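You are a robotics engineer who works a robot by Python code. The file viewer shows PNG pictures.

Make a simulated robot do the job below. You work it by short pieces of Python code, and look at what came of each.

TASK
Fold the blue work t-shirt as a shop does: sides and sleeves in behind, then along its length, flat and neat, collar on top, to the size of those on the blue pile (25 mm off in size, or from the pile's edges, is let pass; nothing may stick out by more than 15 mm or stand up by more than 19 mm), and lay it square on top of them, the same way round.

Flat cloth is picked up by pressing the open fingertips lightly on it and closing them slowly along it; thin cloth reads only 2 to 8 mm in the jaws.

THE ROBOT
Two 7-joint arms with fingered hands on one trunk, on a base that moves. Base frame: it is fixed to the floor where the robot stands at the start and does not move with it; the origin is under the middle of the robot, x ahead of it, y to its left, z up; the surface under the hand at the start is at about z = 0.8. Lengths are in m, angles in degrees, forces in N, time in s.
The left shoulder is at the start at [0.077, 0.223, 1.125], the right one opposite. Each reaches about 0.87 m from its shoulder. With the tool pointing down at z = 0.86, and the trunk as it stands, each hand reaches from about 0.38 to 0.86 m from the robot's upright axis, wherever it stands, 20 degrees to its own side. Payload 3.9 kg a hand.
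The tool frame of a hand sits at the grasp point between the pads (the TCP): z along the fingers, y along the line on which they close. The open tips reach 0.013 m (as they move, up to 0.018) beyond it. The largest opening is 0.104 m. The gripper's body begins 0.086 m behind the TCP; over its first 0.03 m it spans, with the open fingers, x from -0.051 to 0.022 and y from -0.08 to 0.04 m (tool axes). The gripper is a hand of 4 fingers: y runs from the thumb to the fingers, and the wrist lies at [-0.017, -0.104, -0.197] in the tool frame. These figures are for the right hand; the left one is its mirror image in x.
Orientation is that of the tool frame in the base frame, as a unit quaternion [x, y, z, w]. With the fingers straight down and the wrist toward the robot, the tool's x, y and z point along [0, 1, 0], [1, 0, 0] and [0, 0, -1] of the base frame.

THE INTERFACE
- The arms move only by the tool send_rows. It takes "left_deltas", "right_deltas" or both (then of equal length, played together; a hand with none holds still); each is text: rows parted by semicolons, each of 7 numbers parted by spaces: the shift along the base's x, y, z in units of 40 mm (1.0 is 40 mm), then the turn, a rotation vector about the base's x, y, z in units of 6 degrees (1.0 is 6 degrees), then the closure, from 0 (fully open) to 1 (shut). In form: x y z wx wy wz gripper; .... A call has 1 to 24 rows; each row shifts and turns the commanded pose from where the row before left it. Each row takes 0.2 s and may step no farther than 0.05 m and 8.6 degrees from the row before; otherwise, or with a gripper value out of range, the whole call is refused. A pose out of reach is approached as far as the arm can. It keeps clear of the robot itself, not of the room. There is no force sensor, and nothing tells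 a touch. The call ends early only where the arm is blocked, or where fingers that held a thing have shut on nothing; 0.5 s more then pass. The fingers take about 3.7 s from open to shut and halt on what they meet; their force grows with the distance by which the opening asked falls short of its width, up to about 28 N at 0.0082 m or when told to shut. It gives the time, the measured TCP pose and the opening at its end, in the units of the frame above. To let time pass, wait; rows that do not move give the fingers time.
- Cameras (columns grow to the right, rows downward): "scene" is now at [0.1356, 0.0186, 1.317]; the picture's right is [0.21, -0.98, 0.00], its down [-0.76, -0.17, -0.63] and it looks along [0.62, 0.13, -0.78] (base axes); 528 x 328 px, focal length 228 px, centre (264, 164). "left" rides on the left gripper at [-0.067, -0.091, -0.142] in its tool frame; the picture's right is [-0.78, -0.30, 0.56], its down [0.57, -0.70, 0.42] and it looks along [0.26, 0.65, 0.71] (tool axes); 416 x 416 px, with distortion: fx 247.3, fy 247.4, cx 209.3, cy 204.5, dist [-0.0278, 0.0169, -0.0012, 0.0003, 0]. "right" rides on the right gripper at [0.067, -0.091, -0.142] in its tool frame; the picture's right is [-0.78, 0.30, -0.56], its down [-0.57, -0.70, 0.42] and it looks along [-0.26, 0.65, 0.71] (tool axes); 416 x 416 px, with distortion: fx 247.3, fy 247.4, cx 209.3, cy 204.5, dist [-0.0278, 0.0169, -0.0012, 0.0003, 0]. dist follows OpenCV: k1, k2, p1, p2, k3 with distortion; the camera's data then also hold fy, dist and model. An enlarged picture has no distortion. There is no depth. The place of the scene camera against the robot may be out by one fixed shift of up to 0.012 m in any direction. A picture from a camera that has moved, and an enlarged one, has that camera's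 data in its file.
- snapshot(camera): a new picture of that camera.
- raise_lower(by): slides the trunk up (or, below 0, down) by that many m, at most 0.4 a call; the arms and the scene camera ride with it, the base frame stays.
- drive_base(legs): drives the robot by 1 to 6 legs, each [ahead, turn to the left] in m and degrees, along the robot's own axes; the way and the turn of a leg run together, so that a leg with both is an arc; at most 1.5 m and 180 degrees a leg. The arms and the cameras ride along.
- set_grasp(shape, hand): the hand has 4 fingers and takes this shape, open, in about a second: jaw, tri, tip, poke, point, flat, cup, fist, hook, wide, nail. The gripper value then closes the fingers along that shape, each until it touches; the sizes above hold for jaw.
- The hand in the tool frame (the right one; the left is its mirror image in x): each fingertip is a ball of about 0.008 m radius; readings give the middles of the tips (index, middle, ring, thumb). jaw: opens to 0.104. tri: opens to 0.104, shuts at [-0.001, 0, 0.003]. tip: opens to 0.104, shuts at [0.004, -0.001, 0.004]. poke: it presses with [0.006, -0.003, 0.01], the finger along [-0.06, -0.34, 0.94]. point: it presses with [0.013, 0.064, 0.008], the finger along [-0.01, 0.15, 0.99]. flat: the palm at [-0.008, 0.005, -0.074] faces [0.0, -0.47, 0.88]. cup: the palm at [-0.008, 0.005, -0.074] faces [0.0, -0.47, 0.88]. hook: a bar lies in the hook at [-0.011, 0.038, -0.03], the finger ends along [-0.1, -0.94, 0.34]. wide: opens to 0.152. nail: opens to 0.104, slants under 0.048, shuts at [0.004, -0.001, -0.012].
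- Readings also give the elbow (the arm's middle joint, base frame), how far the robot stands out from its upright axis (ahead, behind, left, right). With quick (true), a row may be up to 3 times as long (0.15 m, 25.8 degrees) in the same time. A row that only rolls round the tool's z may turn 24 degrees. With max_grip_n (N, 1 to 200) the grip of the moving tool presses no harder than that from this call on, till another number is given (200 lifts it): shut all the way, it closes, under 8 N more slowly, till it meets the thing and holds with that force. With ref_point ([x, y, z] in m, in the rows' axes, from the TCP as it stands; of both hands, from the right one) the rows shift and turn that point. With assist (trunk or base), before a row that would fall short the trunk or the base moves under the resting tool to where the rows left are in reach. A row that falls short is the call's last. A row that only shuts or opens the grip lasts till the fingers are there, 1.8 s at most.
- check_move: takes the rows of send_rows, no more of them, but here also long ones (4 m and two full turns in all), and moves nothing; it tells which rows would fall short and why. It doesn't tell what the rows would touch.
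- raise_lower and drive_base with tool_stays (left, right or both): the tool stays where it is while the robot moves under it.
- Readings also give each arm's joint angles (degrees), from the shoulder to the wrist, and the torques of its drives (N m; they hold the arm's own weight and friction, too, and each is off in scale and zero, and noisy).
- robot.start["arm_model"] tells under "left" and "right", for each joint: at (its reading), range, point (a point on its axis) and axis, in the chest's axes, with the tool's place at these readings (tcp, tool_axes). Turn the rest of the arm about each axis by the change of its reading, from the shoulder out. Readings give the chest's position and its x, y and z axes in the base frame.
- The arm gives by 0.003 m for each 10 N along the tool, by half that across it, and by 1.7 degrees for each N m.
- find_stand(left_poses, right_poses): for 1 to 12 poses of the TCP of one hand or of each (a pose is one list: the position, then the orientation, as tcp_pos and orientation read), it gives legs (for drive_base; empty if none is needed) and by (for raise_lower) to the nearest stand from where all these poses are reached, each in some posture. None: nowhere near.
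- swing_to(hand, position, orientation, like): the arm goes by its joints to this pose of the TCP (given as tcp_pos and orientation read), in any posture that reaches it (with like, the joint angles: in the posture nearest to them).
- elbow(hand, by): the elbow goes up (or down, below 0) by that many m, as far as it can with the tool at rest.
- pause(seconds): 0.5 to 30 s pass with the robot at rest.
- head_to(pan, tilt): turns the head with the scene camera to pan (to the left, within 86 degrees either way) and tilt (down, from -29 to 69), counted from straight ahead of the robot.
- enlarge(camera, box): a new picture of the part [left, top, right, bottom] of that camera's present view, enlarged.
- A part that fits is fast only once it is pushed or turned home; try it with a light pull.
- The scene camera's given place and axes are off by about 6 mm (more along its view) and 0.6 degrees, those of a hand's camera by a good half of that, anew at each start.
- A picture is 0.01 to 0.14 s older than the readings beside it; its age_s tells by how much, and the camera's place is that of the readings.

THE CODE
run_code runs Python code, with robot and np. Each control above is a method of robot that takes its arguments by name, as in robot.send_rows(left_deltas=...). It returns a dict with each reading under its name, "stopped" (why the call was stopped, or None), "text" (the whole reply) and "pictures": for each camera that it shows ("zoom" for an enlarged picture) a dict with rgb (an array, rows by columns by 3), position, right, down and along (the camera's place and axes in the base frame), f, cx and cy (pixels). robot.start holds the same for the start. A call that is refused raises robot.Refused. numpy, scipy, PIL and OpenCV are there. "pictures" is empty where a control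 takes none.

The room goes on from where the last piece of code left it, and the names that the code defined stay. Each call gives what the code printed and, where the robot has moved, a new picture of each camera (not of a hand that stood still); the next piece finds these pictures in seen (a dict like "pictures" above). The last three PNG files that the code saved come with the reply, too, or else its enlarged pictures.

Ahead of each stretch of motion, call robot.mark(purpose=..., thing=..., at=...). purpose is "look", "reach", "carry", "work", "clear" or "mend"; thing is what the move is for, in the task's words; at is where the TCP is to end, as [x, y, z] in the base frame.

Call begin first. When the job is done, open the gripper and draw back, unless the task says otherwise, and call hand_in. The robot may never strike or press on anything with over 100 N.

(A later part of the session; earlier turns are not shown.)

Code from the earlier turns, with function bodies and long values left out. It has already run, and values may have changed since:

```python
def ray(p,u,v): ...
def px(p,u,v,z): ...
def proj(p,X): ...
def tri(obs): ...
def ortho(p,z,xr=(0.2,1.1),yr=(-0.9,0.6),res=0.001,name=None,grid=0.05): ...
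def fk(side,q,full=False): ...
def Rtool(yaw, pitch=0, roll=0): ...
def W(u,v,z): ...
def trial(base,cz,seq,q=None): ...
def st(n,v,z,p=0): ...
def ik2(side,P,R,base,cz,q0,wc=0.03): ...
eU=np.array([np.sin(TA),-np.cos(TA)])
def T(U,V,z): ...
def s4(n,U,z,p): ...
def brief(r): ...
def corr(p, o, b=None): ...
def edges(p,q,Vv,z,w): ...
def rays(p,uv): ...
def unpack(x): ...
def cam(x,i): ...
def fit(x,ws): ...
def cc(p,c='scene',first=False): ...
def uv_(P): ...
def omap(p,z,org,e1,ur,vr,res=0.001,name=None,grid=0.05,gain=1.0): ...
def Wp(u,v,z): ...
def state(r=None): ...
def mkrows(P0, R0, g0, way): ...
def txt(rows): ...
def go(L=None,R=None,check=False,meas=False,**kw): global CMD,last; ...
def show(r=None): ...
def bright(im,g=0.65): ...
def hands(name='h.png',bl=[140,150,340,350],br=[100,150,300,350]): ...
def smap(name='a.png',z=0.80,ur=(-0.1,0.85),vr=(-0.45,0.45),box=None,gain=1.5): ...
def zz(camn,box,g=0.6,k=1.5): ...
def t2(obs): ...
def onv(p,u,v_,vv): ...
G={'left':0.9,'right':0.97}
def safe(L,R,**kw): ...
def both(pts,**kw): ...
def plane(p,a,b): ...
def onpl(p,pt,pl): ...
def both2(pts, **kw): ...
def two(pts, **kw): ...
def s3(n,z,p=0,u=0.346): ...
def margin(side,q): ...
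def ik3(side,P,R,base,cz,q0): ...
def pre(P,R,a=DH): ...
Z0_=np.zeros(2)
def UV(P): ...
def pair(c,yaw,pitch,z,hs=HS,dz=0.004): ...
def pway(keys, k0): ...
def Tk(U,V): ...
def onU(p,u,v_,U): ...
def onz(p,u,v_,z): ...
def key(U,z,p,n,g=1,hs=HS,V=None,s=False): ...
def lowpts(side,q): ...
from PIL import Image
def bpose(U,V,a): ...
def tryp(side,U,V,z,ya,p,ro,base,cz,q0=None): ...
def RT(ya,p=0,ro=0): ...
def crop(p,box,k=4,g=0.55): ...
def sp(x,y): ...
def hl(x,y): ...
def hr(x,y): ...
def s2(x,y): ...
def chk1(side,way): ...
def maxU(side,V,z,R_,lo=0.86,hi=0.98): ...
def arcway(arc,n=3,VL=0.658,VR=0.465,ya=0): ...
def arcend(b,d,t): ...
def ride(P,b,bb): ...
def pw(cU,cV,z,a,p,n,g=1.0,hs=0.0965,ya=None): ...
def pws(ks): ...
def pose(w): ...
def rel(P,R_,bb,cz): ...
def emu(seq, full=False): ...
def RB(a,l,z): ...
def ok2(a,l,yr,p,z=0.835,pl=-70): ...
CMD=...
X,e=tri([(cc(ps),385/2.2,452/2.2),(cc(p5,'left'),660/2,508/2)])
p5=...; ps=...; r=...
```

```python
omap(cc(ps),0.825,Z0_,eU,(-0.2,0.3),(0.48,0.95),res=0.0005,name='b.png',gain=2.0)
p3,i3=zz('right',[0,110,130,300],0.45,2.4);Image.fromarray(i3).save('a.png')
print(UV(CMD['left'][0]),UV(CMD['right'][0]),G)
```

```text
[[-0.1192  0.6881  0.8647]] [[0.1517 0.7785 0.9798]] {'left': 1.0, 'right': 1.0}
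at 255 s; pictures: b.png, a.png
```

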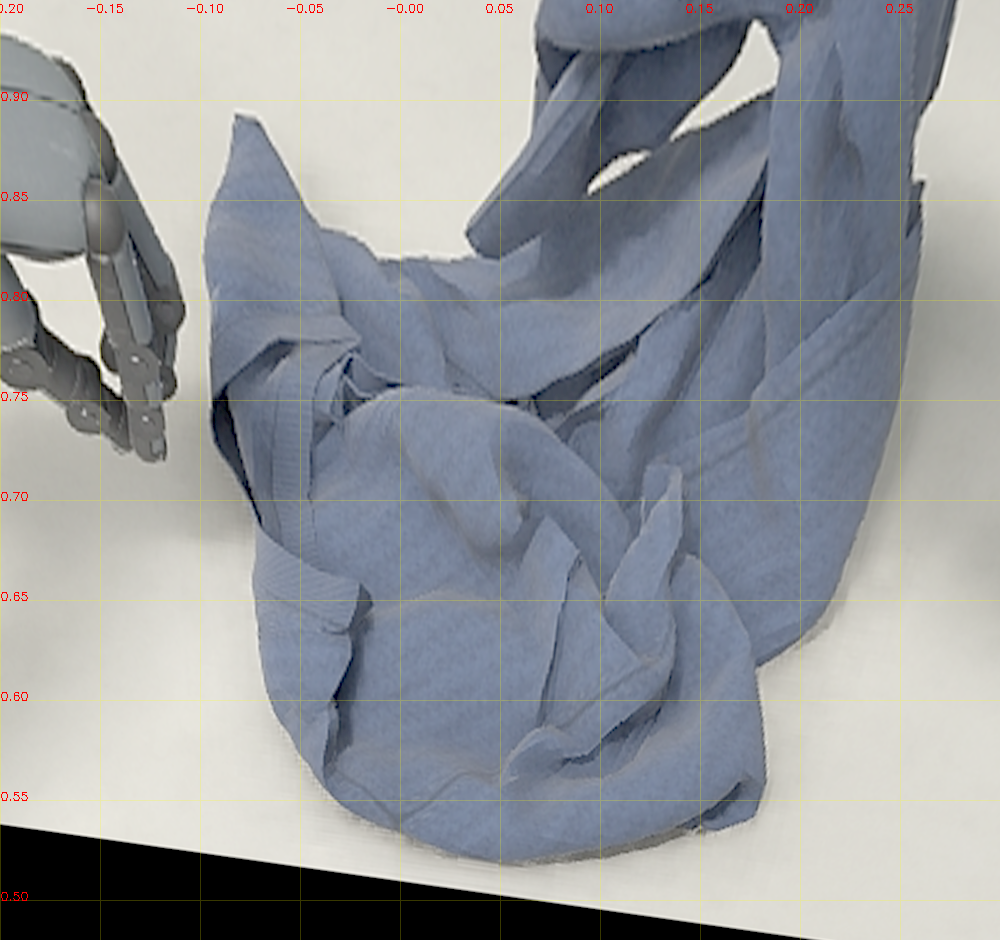

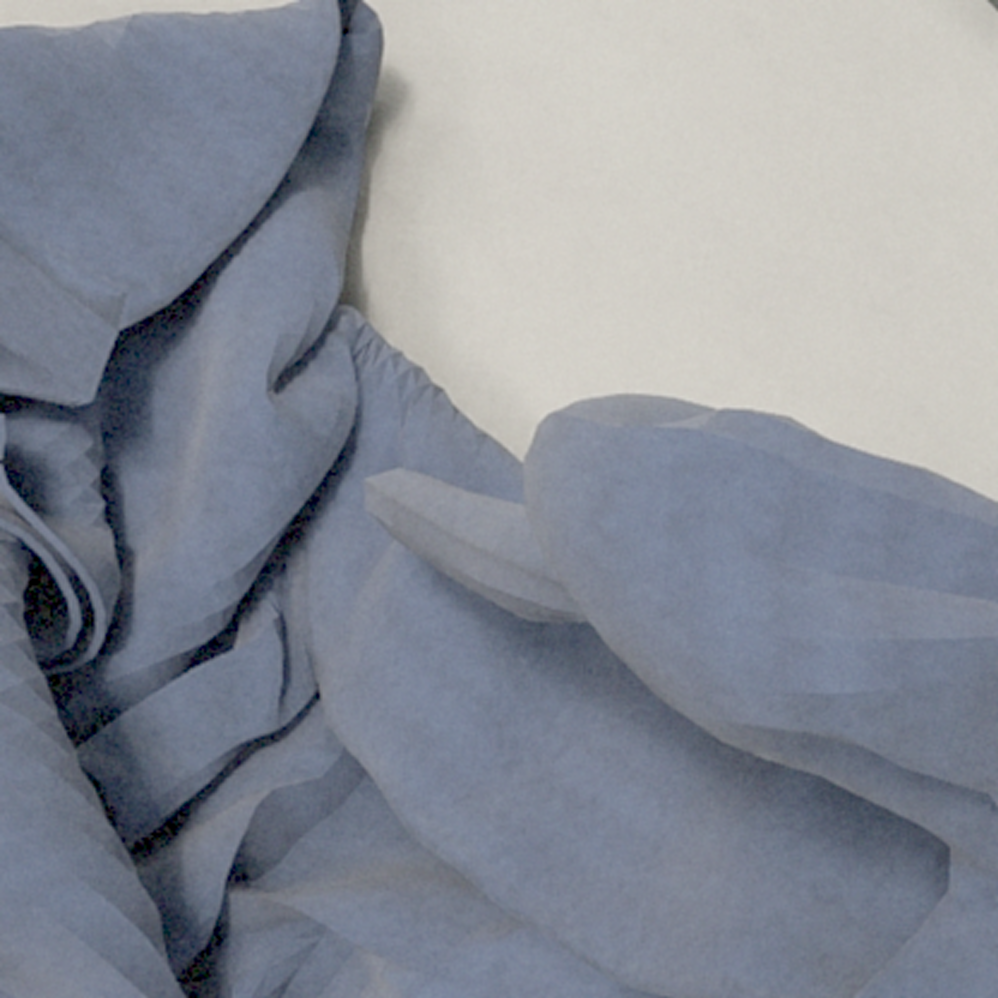

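```python
robot.mark(purpose='mend',thing='blue work t-shirt (hold the far shoulder)',at=list(T(-0.06,0.82,0.815)))
r=safe([(T(-0.115,0.72,0.905),RT(40,3),0.7,4),(T(-0.07,0.81,0.885),RT(72,0),0.35,5),(T(-0.06,0.822,0.85),RT(80,0),0.28,3),(T(-0.06,0.822,0.816),RT(80,0),0.28,5)],None)
if r:
    p5,i5=zz('left',[130,130,416,416],0.45,2);p3,i3=zz('right',[0,20,170,190],0.45,2)
    Image.fromarray(np.hstack([i5,i3])).save('a.png')
```

```text
left uv [0.2402 0.1268] z 0.8173 err [0.1 0.2 1.3] [ 0.2  0.  -0.1] w 0.0764 q [52.6, 43.3, -57.8, 77.5, 40.8, -55.9, 48.8] tq [17.43, 6.09, 7.89, 3.29, -1.0, 0.46, 0.06]
   tips [[-0.0109, 0.0452, 0.0032], [0.0113, 0.0449, 0.0039], [0.0339, 0.0447, -0.0008], [-0.0002, -0.0455, 0.0033]] tip z [0.8141 0.8134 0.8182 0.814 ]
right uv [0.4456 0.0586] z 0.9798 err [ 0.  -0.1  0. ] [-0.1 -0.1  0. ] w 0.0116 q [96.7, 43.3, -93.7, 82.1, 78.2, -48.1, 49.0] tq [21.14, 5.79, 10.97, -3.72, -1.09, 0.52, 0.09]
   tips [[0.0077, 0.0143, 0.0044], [-0.0107, 0.0152, 0.0037], [-0.0295, 0.0124, 0.001], [0.0005, -0.0067, 0.001]] tip z [0.9753 0.976  0.9788 0.9788]
t 259.1 chest [0.074, 0.0064, 1.1439] [0.0697, 0.0045, 8.0]
at 259 s; pictures: scene, left, a.png
```

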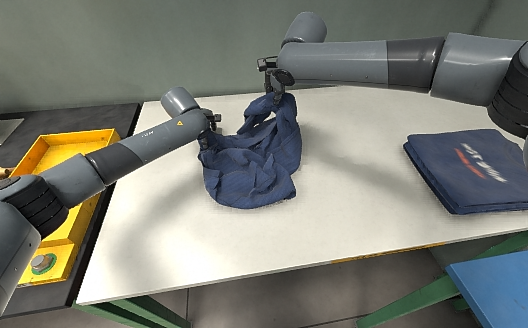

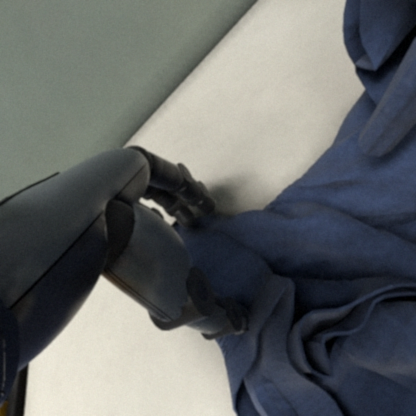

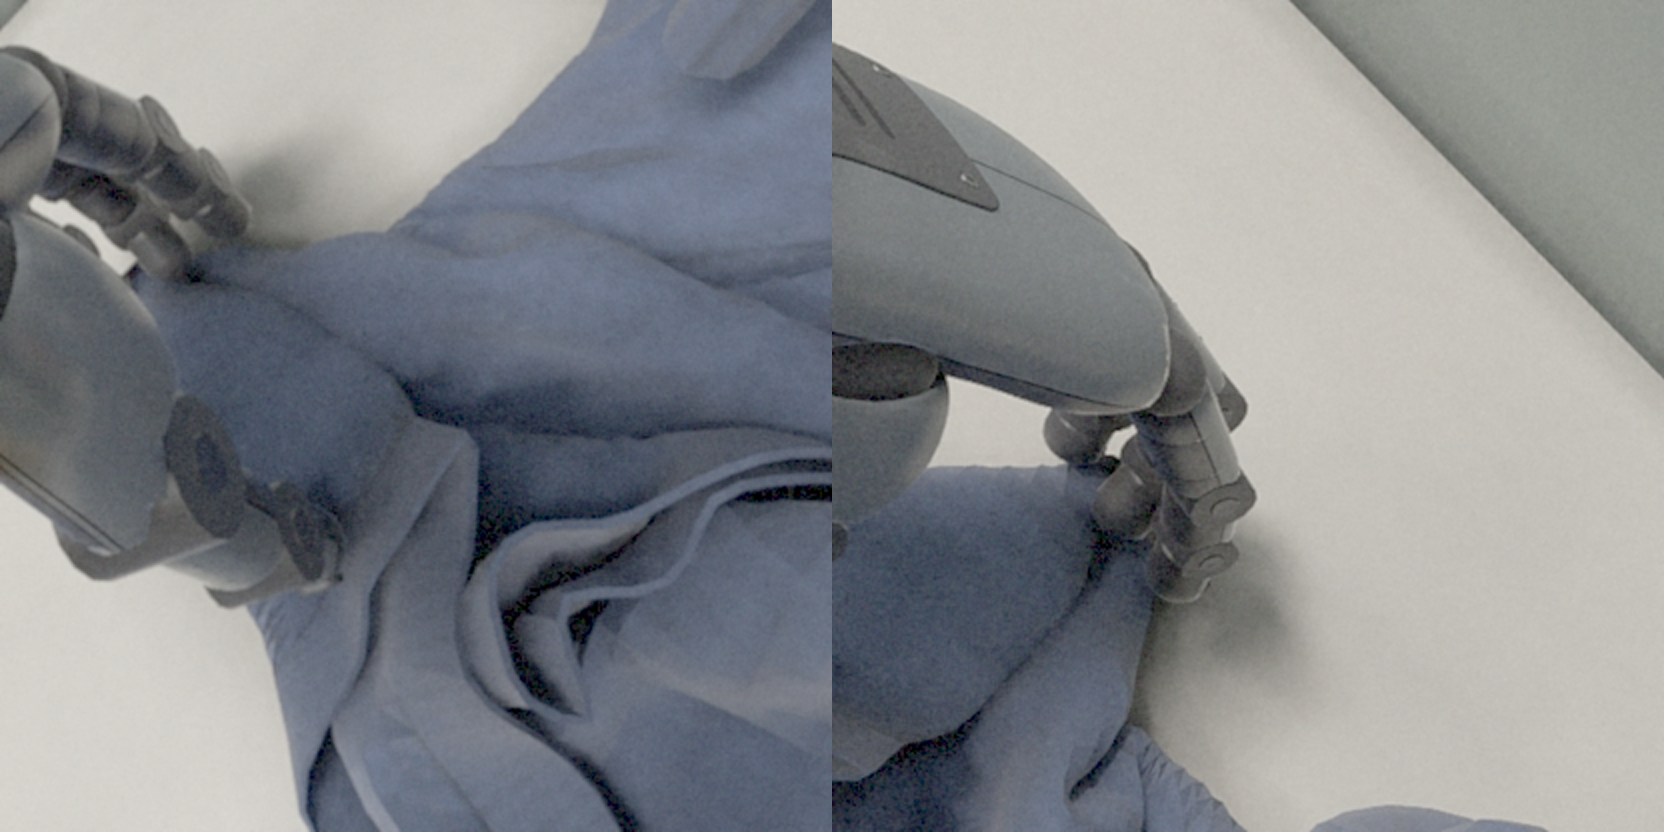

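```python
r=safe([(T(-0.06,0.824,0.815),RT(80,0),1.0,15),(T(-0.06,0.824,0.815),RT(80,0),1.0,1)],None)
if r and r['left_width']>0.004:
    robot.mark(purpose='mend',thing='blue work t-shirt (draw the hem out to the right)',at=list(T(0.36,0.78,0.88)))
    r=safe([(T(-0.07,0.824,0.84),RT(80,0),1.0,3),(T(-0.12,0.815,0.855),RT(80,0),1.0,6)],[(T(0.20,0.78,0.98),RT(98,0),1.0,3),(T(0.29,0.775,0.93),RT(92,0),1.0,6)])
    ps,is_=zz('scene',[160,85,370,225],0.5,2.6);Image.fromarray(is_).save('c.png')
    p3,i3=zz('right',[0,130,286,416],0.45,2);p5,i5=zz('left',[130,100,416,416],0.45,2)
    Image.fromarray(np.hstack([i5,i3])).save('a.png')
```

```text
left uv [0.2406 0.1276] z 0.8157 err [-1.  -0.5  0.7] [ 0.1 -0.1 -0.1] w 0.0092 q [52.6, 43.1, -57.9, 77.0, 40.6, -55.6, 48.7] tq [16.56, 5.59, 7.33, 2.85, -0.85, 0.27, -0.03]
   tips [[-0.008, 0.0134, 0.0045], [0.0107, 0.0141, 0.0044], [0.029, 0.01, 0.0011], [-0.0016, -0.0083, 0.0014]] tip z [0.8112 0.8113 0.8147 0.8143]
right uv [0.4456 0.0583] z 0.98 err [-0.2 -0.2  0.2] [-0.1 -0.1  0. ] w 0.0116 q [96.7, 43.3, -93.7, 82.1, 78.2, -48.1, 49.0] tq [21.32, 5.81, 10.88, -3.7, -1.11, 0.49, 0.08]
   tips [[0.0077, 0.0143, 0.0044], [-0.0107, 0.0152, 0.0037], [-0.0295, 0.0124, 0.001], [0.0005, -0.0067, 0.001]] tip z [0.9755 0.9762 0.979  0.979 ]
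t 264.9 chest [0.0737, 0.0062, 1.1439] [0.0697, 0.0045, 8.0]
left uv [0.1826 0.125 ] z 0.8547 err [-0.5 -3.1 -0.3] [-0.2 -0.2 -0.4] w 0.008 q [49.6, 53.2, -52.7, 86.1, 46.2, -57.7, 44.5] tq [15.7, 10.28, 9.04, 0.72, -1.66, -0.26, -0.22]
   tips [[-0.008, 0.0134, 0.0045], [0.0114, 0.0129, 0.0048], [0.0296, 0.0084, 0.0013], [-0.0016, -0.0083, 0.0014]] tip z [0.8503 0.8499 0.8533 0.8533]
right uv [0.5802 0.0389] z 0.9304 err [-0.9  1.9  0.4] [ 0.2 -0.1 -0. ] w 0.0104 q [89.0, 55.3, -95.9, 84.3, 73.5, -42.3, 49.1] tq [19.25, 9.29, 9.39, -5.63, -1.45, -0.39, -0.07]
   tips [[0.0076, 0.012, 0.0029], [-0.0112, 0.0149, 0.0047], [-0.0304, 0.0098, 0.0002], [-0.0014, -0.0081, 0.0006]] tip z [0.9276 0.9257 0.9302 0.9298]
t 267.2 chest [0.0741, 0.0062, 1.1447] [0.0697, 0.0045, 8.0]
at 268 s; pictures: scene, right, left, c.png, a.png
```

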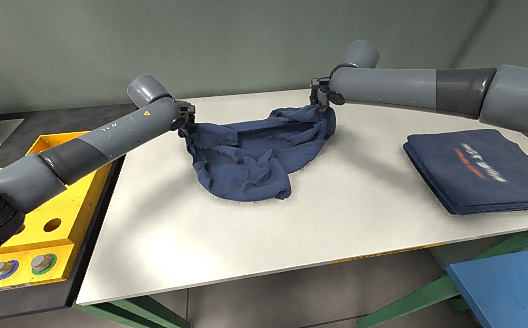

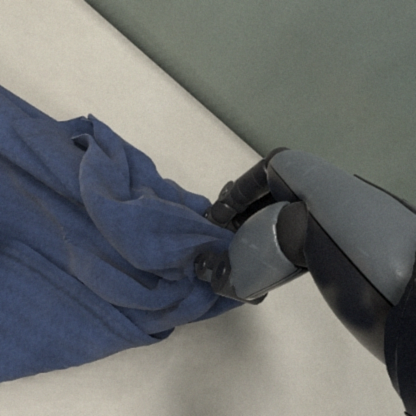

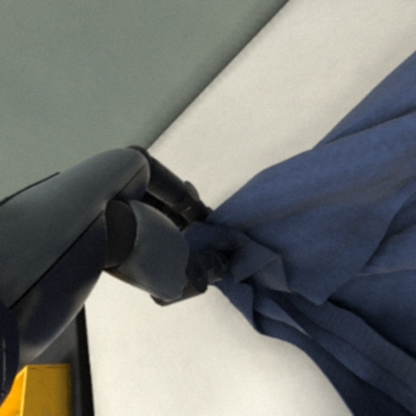

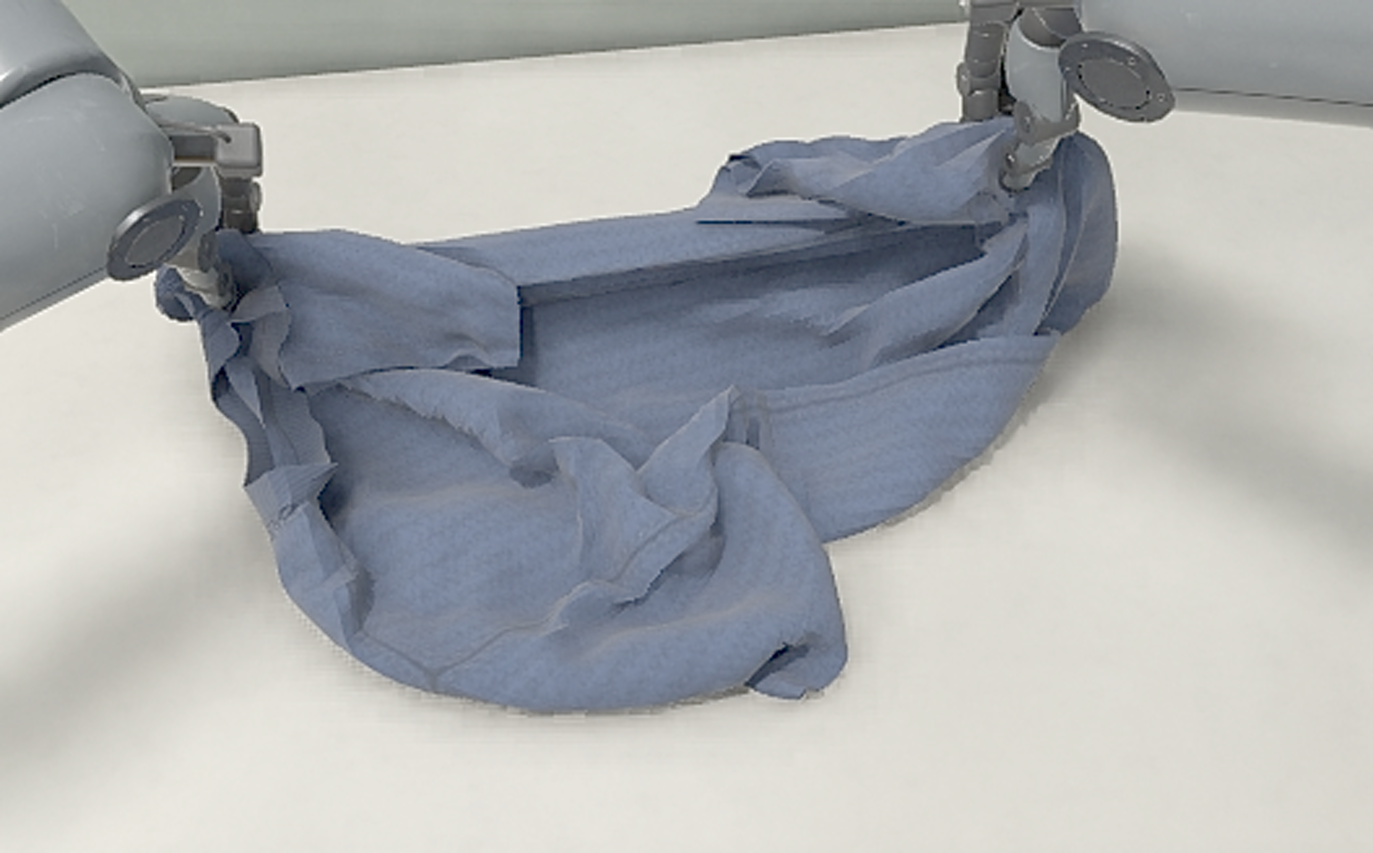

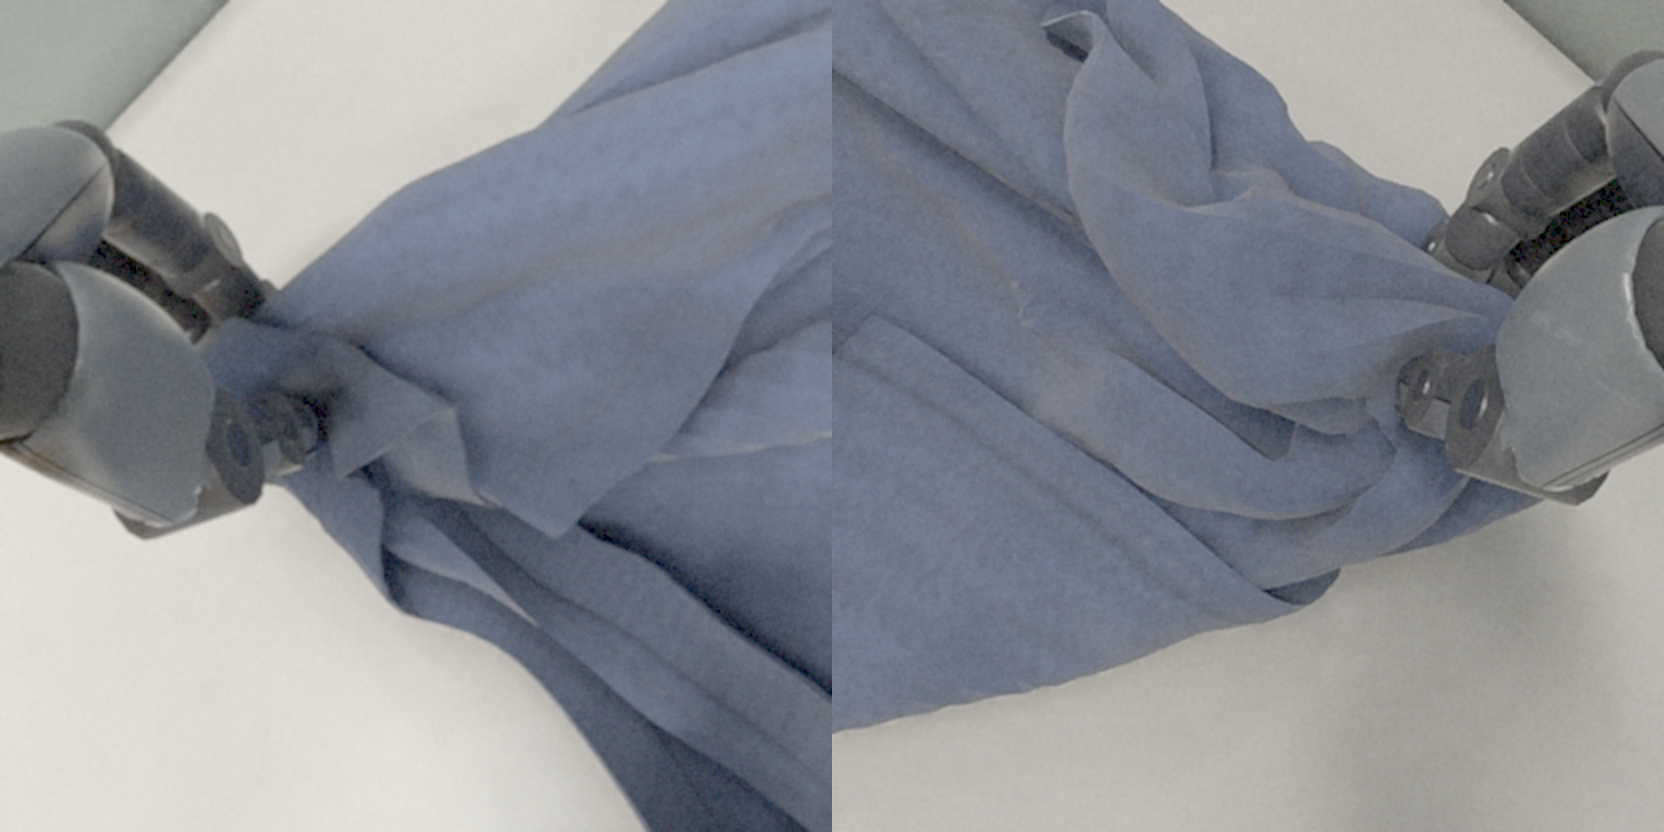

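```python
r=safe([(T(-0.12,0.815,0.835),RT(80,0),1.0,4),(T(-0.12,0.815,0.835),RT(80,0),1.0,12)],[(T(0.292,0.775,0.845),RT(90,0),1.0,4),(T(0.292,0.775,0.845),RT(90,0),0.5,7),(T(0.29,0.77,0.90),RT(90,0),0.4,3),(T(0.27,0.76,0.95),RT(92,0),0.35,2)])
ps,is_=zz('scene',[230,105,370,195],0.5,2.6);Image.fromarray(is_).save('c.png')
p3,i3=zz('right',[0,130,286,416],0.45,2);p5,i5=zz('left',[230,0,416,200],0.45,2)
Image.fromarray(np.hstack([i5,i3])).save('a.png')
```

```text
left uv [0.1801 0.1259] z 0.8343 err [-0.7 -0.5 -0.7] [ 0.2  0.  -0. ] w 0.008 q [49.2, 52.7, -54.9, 84.4, 45.2, -55.2, 45.4] tq [17.44, 7.46, 8.95, 2.96, -1.14, 0.57, 0.01]
   tips [[-0.008, 0.0134, 0.0045], [0.0114, 0.0129, 0.0048], [0.0296, 0.0084, 0.0013], [-0.0016, -0.0083, 0.0014]] tip z [0.8298 0.8295 0.8331 0.8329]
right uv [0.5595 0.0265] z 0.9499 err [-0.4  1.2 -0.1] [ 0.  -0.2 -0.2] w 0.068 q [91.9, 57.2, -96.7, 90.0, 72.1, -44.7, 53.8] tq [19.64, 5.0, 10.63, -2.97, -1.09, 0.53, 0.14]
   tips [[0.0114, 0.0408, 0.0036], [-0.0111, 0.0426, 0.0034], [-0.0334, 0.0421, 0.0002], [-0.0001, -0.0422, 0.0033]] tip z [0.9464 0.9466 0.9498 0.9465]
t 274.4 chest [0.0741, 0.0063, 1.1445] [0.0697, 0.0045, 8.0]
at 274 s; pictures: scene, right, left, c.png, a.png
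```

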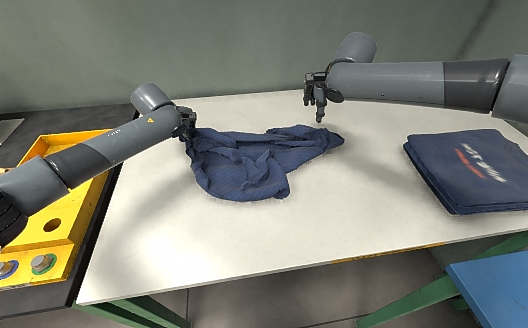

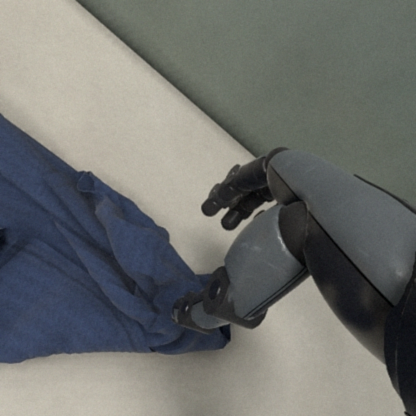

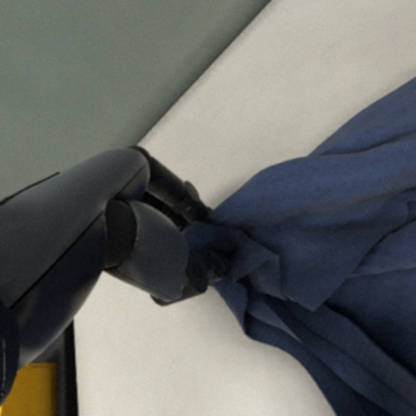

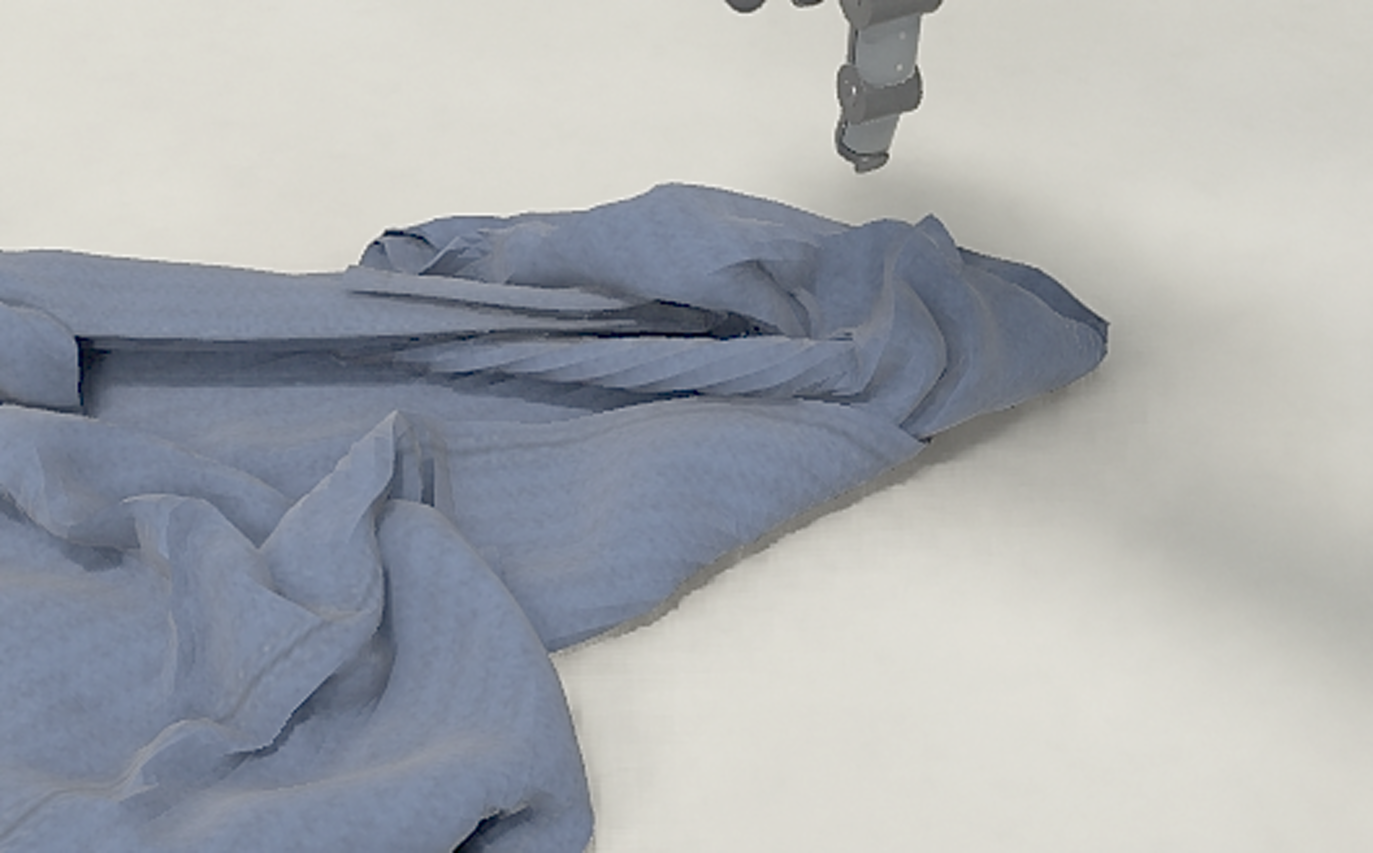

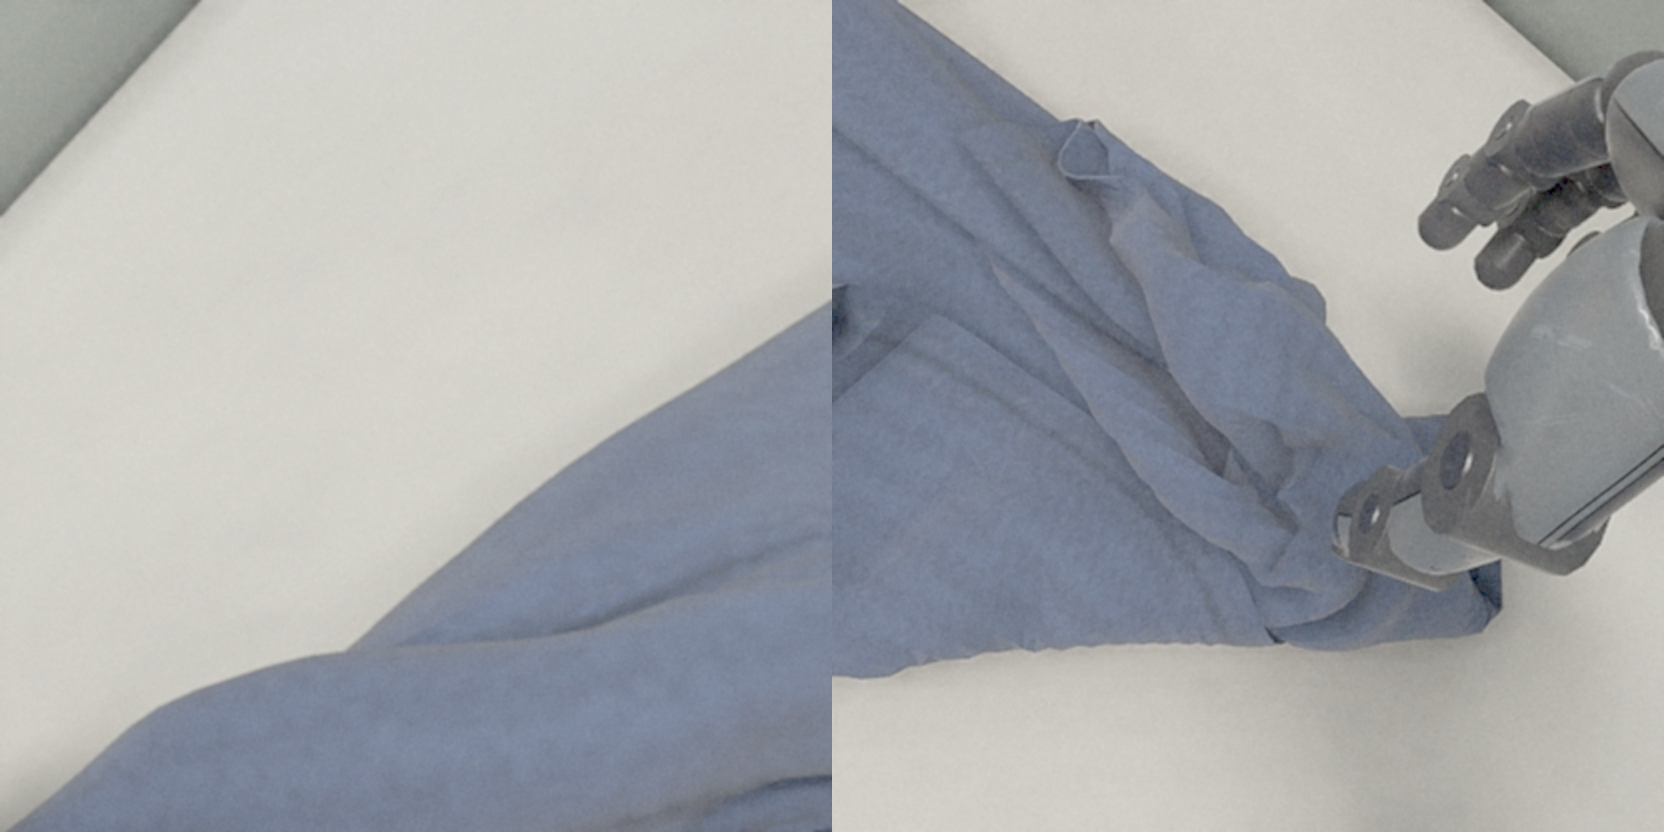

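```python
p3,i3=zz('right',[55,150,145,240],0.45,2);p4,i4=zz('scene',[260,118,312,146],0.45,832/328)
Image.fromarray(np.hstack([i3,i4[:832]])).save('a.png')
omap(cc(ps),0.815,Z0_,eU,(0.0,0.42),(0.6,0.92),res=0.0004,name='b.png',gain=2.0);
p5,i5=zz('right',[120,250,250,380],0.45,2);Image.fromarray(i5).save('c.png')
```

```text
at 274 s; pictures: b.png, c.png
```

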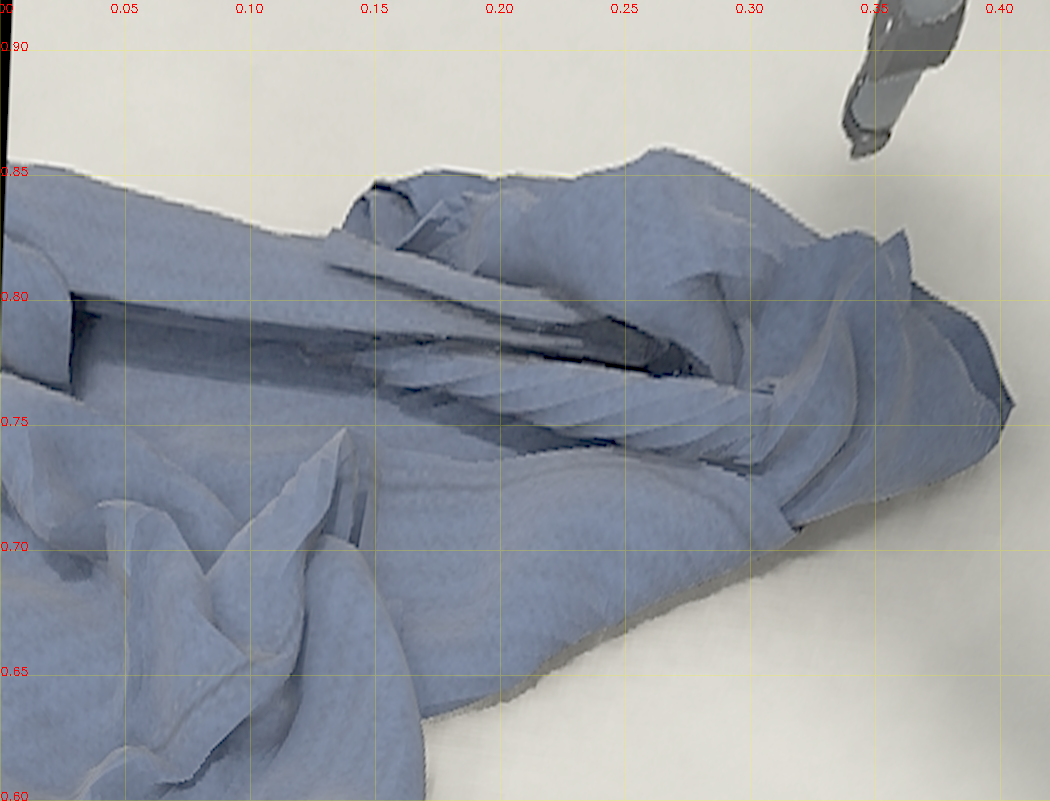

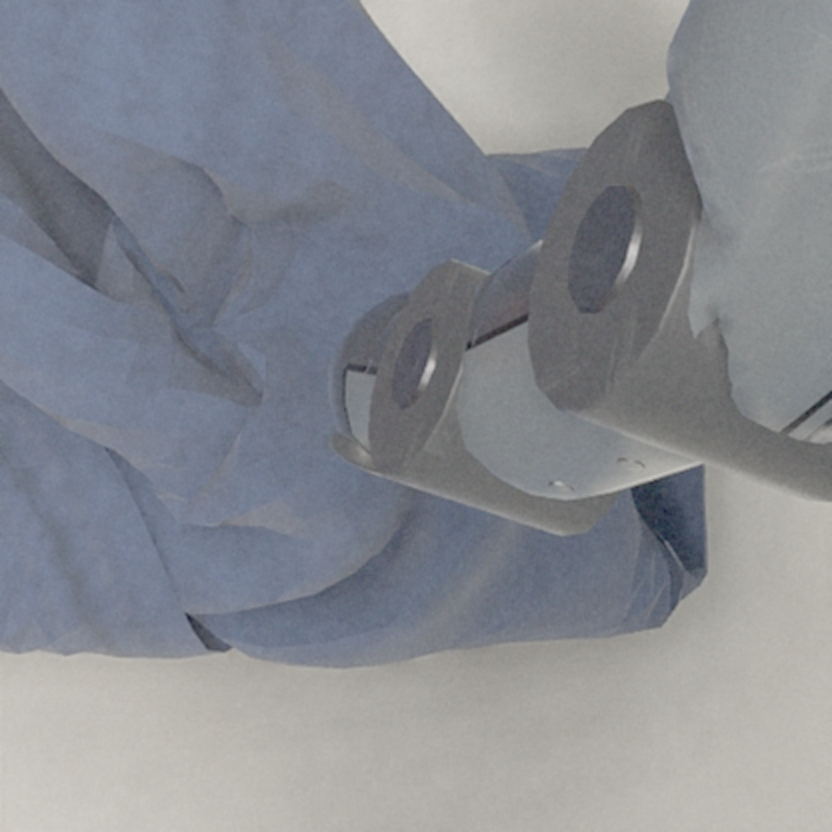

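```python
Image.fromarray(i3).save('d.png');Image.fromarray(i4).save('e.png')
```

```text
at 274 s; pictures: d.png, e.png
```

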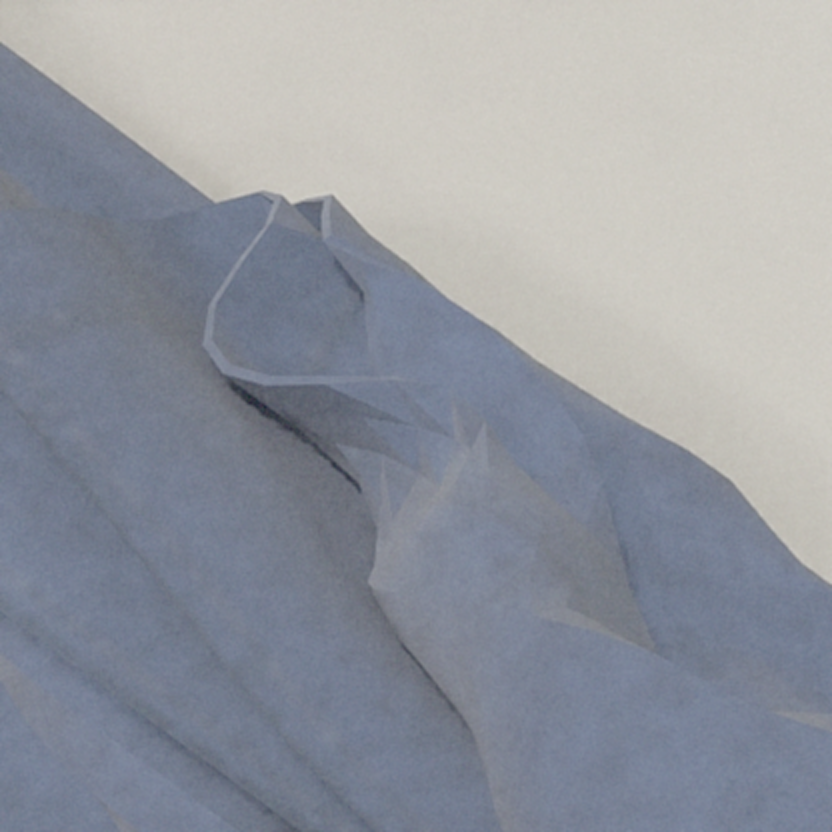

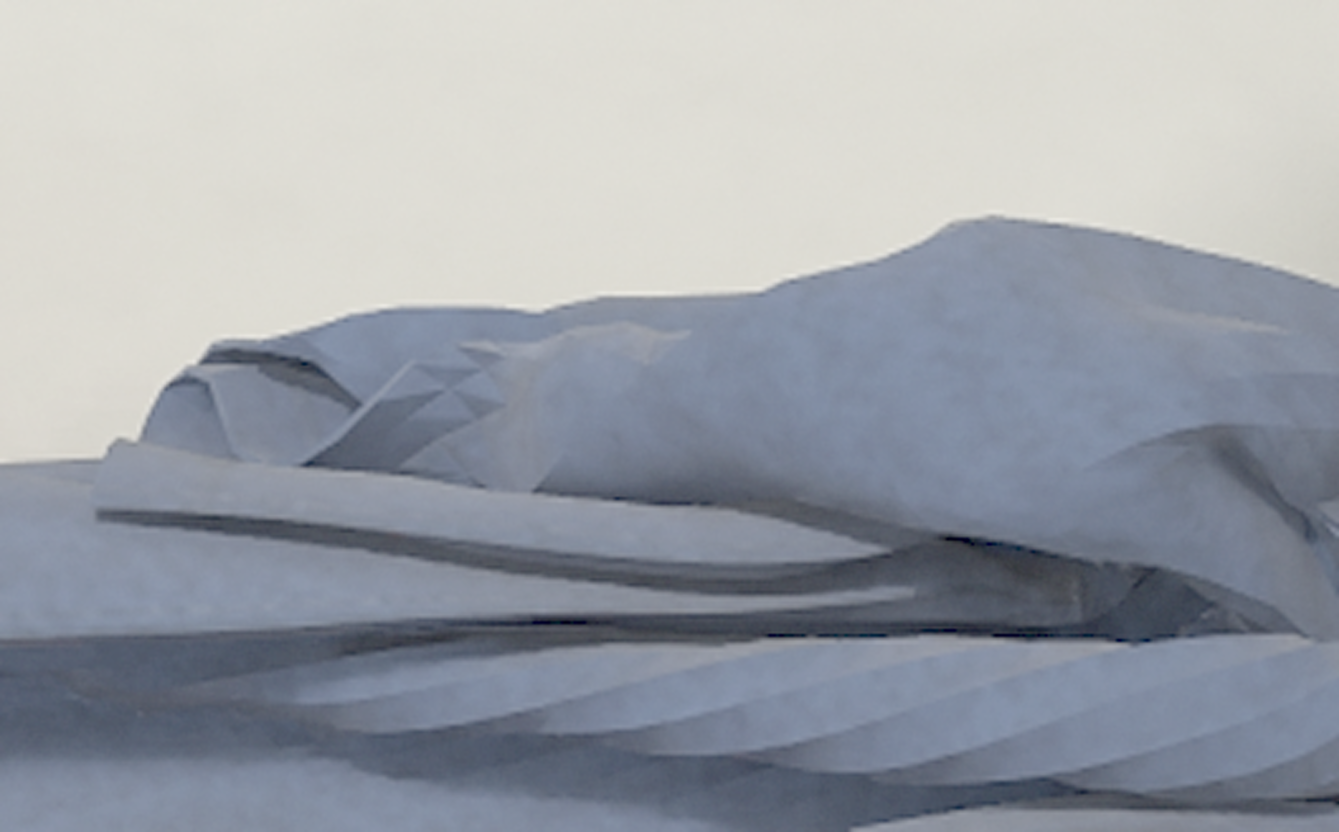

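```python
c3=cc(p3,'right');c4=cc(p4);k=832/328
for nm,a_,b_ in (('end top',(328,197),(212,345)),('end loop',(272,193),(190,368)),('edge',(400,378),(412,363)),('edge low',(208,345),(245,462)),('pink tip',(458,405),(465,345)),('pink 2',(372,582),(530,490)),('bump',(735,482),(600,298))):
    X,e=tri([(c3,a_[0]/2,a_[1]/2),(c4,b_[0]/k,b_[1]/k)]);print(nm,UV(X),e)
```

```text
end top [[0.1471 0.8335 0.8271]] [array([0. , 0.1]), array([-0.1, -0. ])]
end loop [[0.1428 0.8281 0.8282]] [array([0.3, 1.8]), array([-1. , -0.8])]
edge [[0.1704 0.8106 0.84  ]] [array([0.1, 0.4]), array([-0.3, -0.2])]
edge low [[0.1488 0.8083 0.8261]] [array([-1.4, -5.3]), array([3.1, 2.2])]
pink tip [[0.1775 0.8109 0.8421]] [array([0.1, 0.5]), array([-0.3, -0.2])]
pink 2 [[0.1829 0.79   0.8337]] [array([0.2, 0.4]), array([-0.3, -0.1])]
bump [[0.206  0.8389 0.8228]] [array([ -4.4, -10.6]), array([7.9, 3.7])]
at 274 s; pictures: none, as the robot has not moved
```

```python
robot.mark(purpose='mend',thing='blue work t-shirt (pinch the end of the hem)',at=list(T(0.165,0.818,0.828)))
Rp=RT(92,-7)
r=safe(None,[(T(0.18,0.81,0.89),RT(92,-5),0.42,4),(T(0.165,0.82,0.85),Rp,0.46,3),(T(0.165,0.82,0.829),Rp,0.46,3),(T(0.165,0.807,0.829),Rp,1.0,11),(T(0.165,0.807,0.829),Rp,1.0,1)])
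if r and r['right_width']>0.003:
    r=safe(None,[(T(0.175,0.808,0.86),Rp,1.0,3),(T(0.22,0.805,0.92),RT(92,-3),1.0,3)])
ps,is_=zz('scene',[230,85,370,195],0.5,2.6);Image.fromarray(is_).save('c.png')
p3,i3=zz('right',[0,130,286,416],0.45,2);Image.fromarray(i3).save('a.png')
```

```text
left uv [0.18   0.1258] z 0.8344 err [-0.8 -0.4 -0.6] [ 0.2  0.  -0. ] w 0.008 q [49.2, 52.6, -54.9, 84.4, 45.1, -55.1, 45.4] tq [17.4, 7.22, 9.11, 2.94, -1.13, 0.54, 0.05]
   tips [[-0.008, 0.0134, 0.0045], [0.0114, 0.0129, 0.0048], [0.0296, 0.0084, 0.0013], [-0.0016, -0.0083, 0.0014]] tip z [0.8299 0.8296 0.8332 0.833 ]
right uv [0.46  0.086] z 0.8291 err [-0.3  2.   0.1] [ 0.1 -0.2 -0.2] w 0.008 q [83.9, 24.4, -95.7, 54.7, 77.9, -45.3, 46.9] tq [21.94, 5.7, 7.38, -3.0, -0.89, 0.29, 0.04]
   tips [[0.0081, 0.0115, 0.0032], [-0.0104, 0.0121, 0.0039], [-0.0303, 0.0065, 0.0002], [0.0003, -0.0059, -0.0002]] tip z [0.8246 0.8238 0.8281 0.83  ]
t 279.2 chest [0.0739, 0.0064, 1.1454] [0.0697, 0.0045, 8.0]
left uv [0.1803 0.1257] z 0.8345 err [-0.8 -0.8 -0.5] [ 0.2  0.  -0. ] w 0.008 q [49.2, 52.7, -54.9, 84.5, 45.2, -55.2, 45.4] tq [17.53, 7.67, 8.96, 3.04, -1.19, 0.51, 0.03]
   tips [[-0.008, 0.0134, 0.0045], [0.0114, 0.0129, 0.0048], [0.0296, 0.0084, 0.0013], [-0.0016, -0.0083, 0.0014]] tip z [0.83   0.8297 0.8333 0.8331]
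right uv [0.5146 0.0776] z 0.9202 err [-0.1  1.9  0.2] [-0.1 -0.2 -0.2] w 0.0048 q [91.1, 40.0, -96.1, 70.4, 78.8, -46.3, 48.0] tq [22.09, 5.35, 9.99, -3.64, -0.99, 0.38, 0.04]
   tips [[0.0083, 0.0115, 0.0044], [-0.0104, 0.0121, 0.0039], [-0.0304, 0.0055, 0.0011], [0.0002, -0.0056, 0.0003]] tip z [0.9152 0.9157 0.9189 0.9202]
t 280.9 chest [0.0739, 0.0062, 1.1441] [0.0697, 0.0045, 8.0]
at 281 s; pictures: scene, right, c.png, a.png
```

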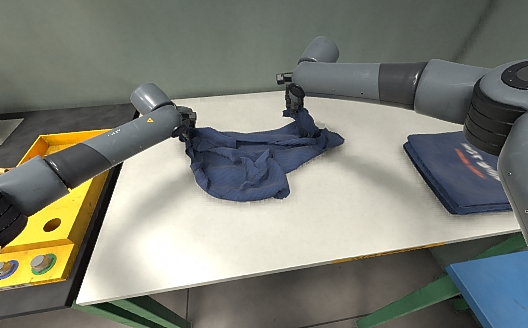

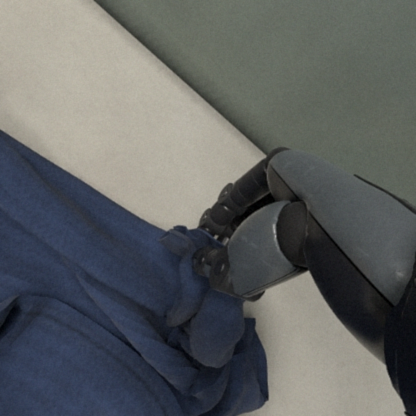

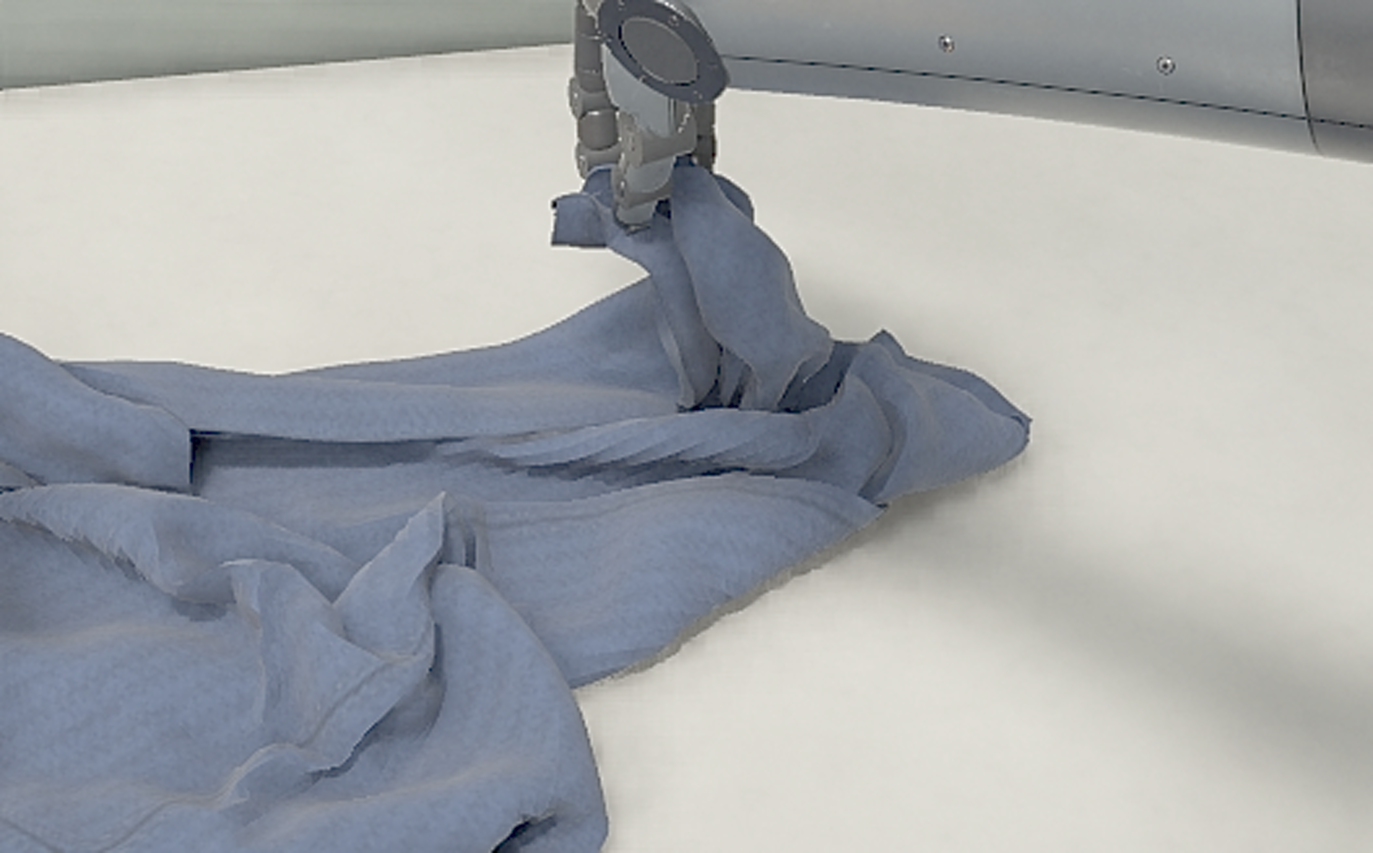

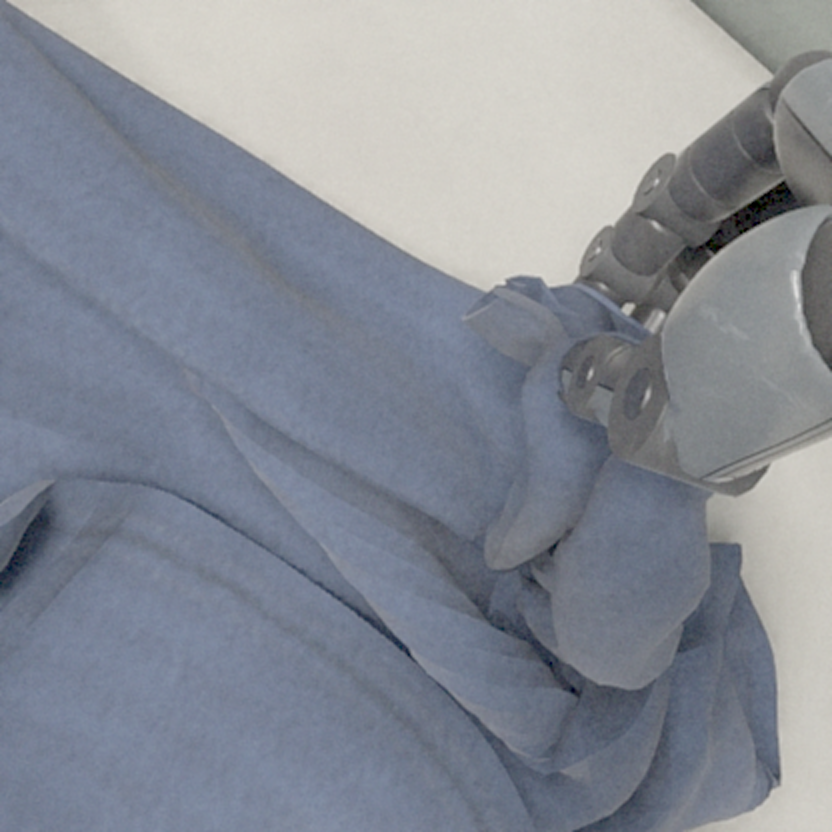

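```python
robot.mark(purpose='mend',thing='blue work t-shirt (draw the hem out to the right)',at=list(T(0.33,0.78,0.89)))
r=safe([(T(-0.16,0.80,0.85),RT(80,0),1.0,4),(T(-0.185,0.79,0.86),RT(80,0),1.0,4)],[(T(0.28,0.79,0.925),RT(88,0),1.0,4),(T(0.33,0.775,0.89),RT(84,0),1.0,4)])
ps,is_=zz('scene',[160,85,370,225],0.5,2.6);Image.fromarray(is_).save('c.png')
p3,i3=zz('right',[0,130,286,416],0.45,2);Image.fromarray(i3).save('a.png')
```

```text
left uv [0.1145 0.1081] z 0.8598 err [-0.5 -2.5 -0.2] [-0.2 -0.  -0.2] w 0.008 q [43.4, 64.4, -49.7, 94.3, 50.7, -54.6, 42.4] tq [14.52, 10.85, 9.68, 0.4, -1.53, -0.11, -0.16]
   tips [[-0.008, 0.0134, 0.0045], [0.0114, 0.0129, 0.0048], [0.0296, 0.0084, 0.0013], [-0.0016, -0.0083, 0.0014]] tip z [0.8553 0.855  0.8584 0.8584]
right uv [0.6192 0.0355] z 0.8899 err [-0.   3.2 -0.1] [0.1 0.2 0.4] w 0.004 q [85.6, 54.9, -98.8, 81.3, 68.3, -40.3, 57.4] tq [19.65, 8.3, 9.09, -5.08, -1.22, -0.32, -0.02]
   tips [[0.0089, 0.0105, 0.0035], [-0.011, 0.0119, 0.0049], [-0.0298, 0.0043, 0.0007], [0.0005, -0.0056, 0.001]] tip z [0.8864 0.8849 0.8891 0.8889]
t 283.0 chest [0.0741, 0.0062, 1.1448] [0.0697, 0.0045, 8.0]
at 284 s; pictures: scene, right, left, c.png, a.png
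```

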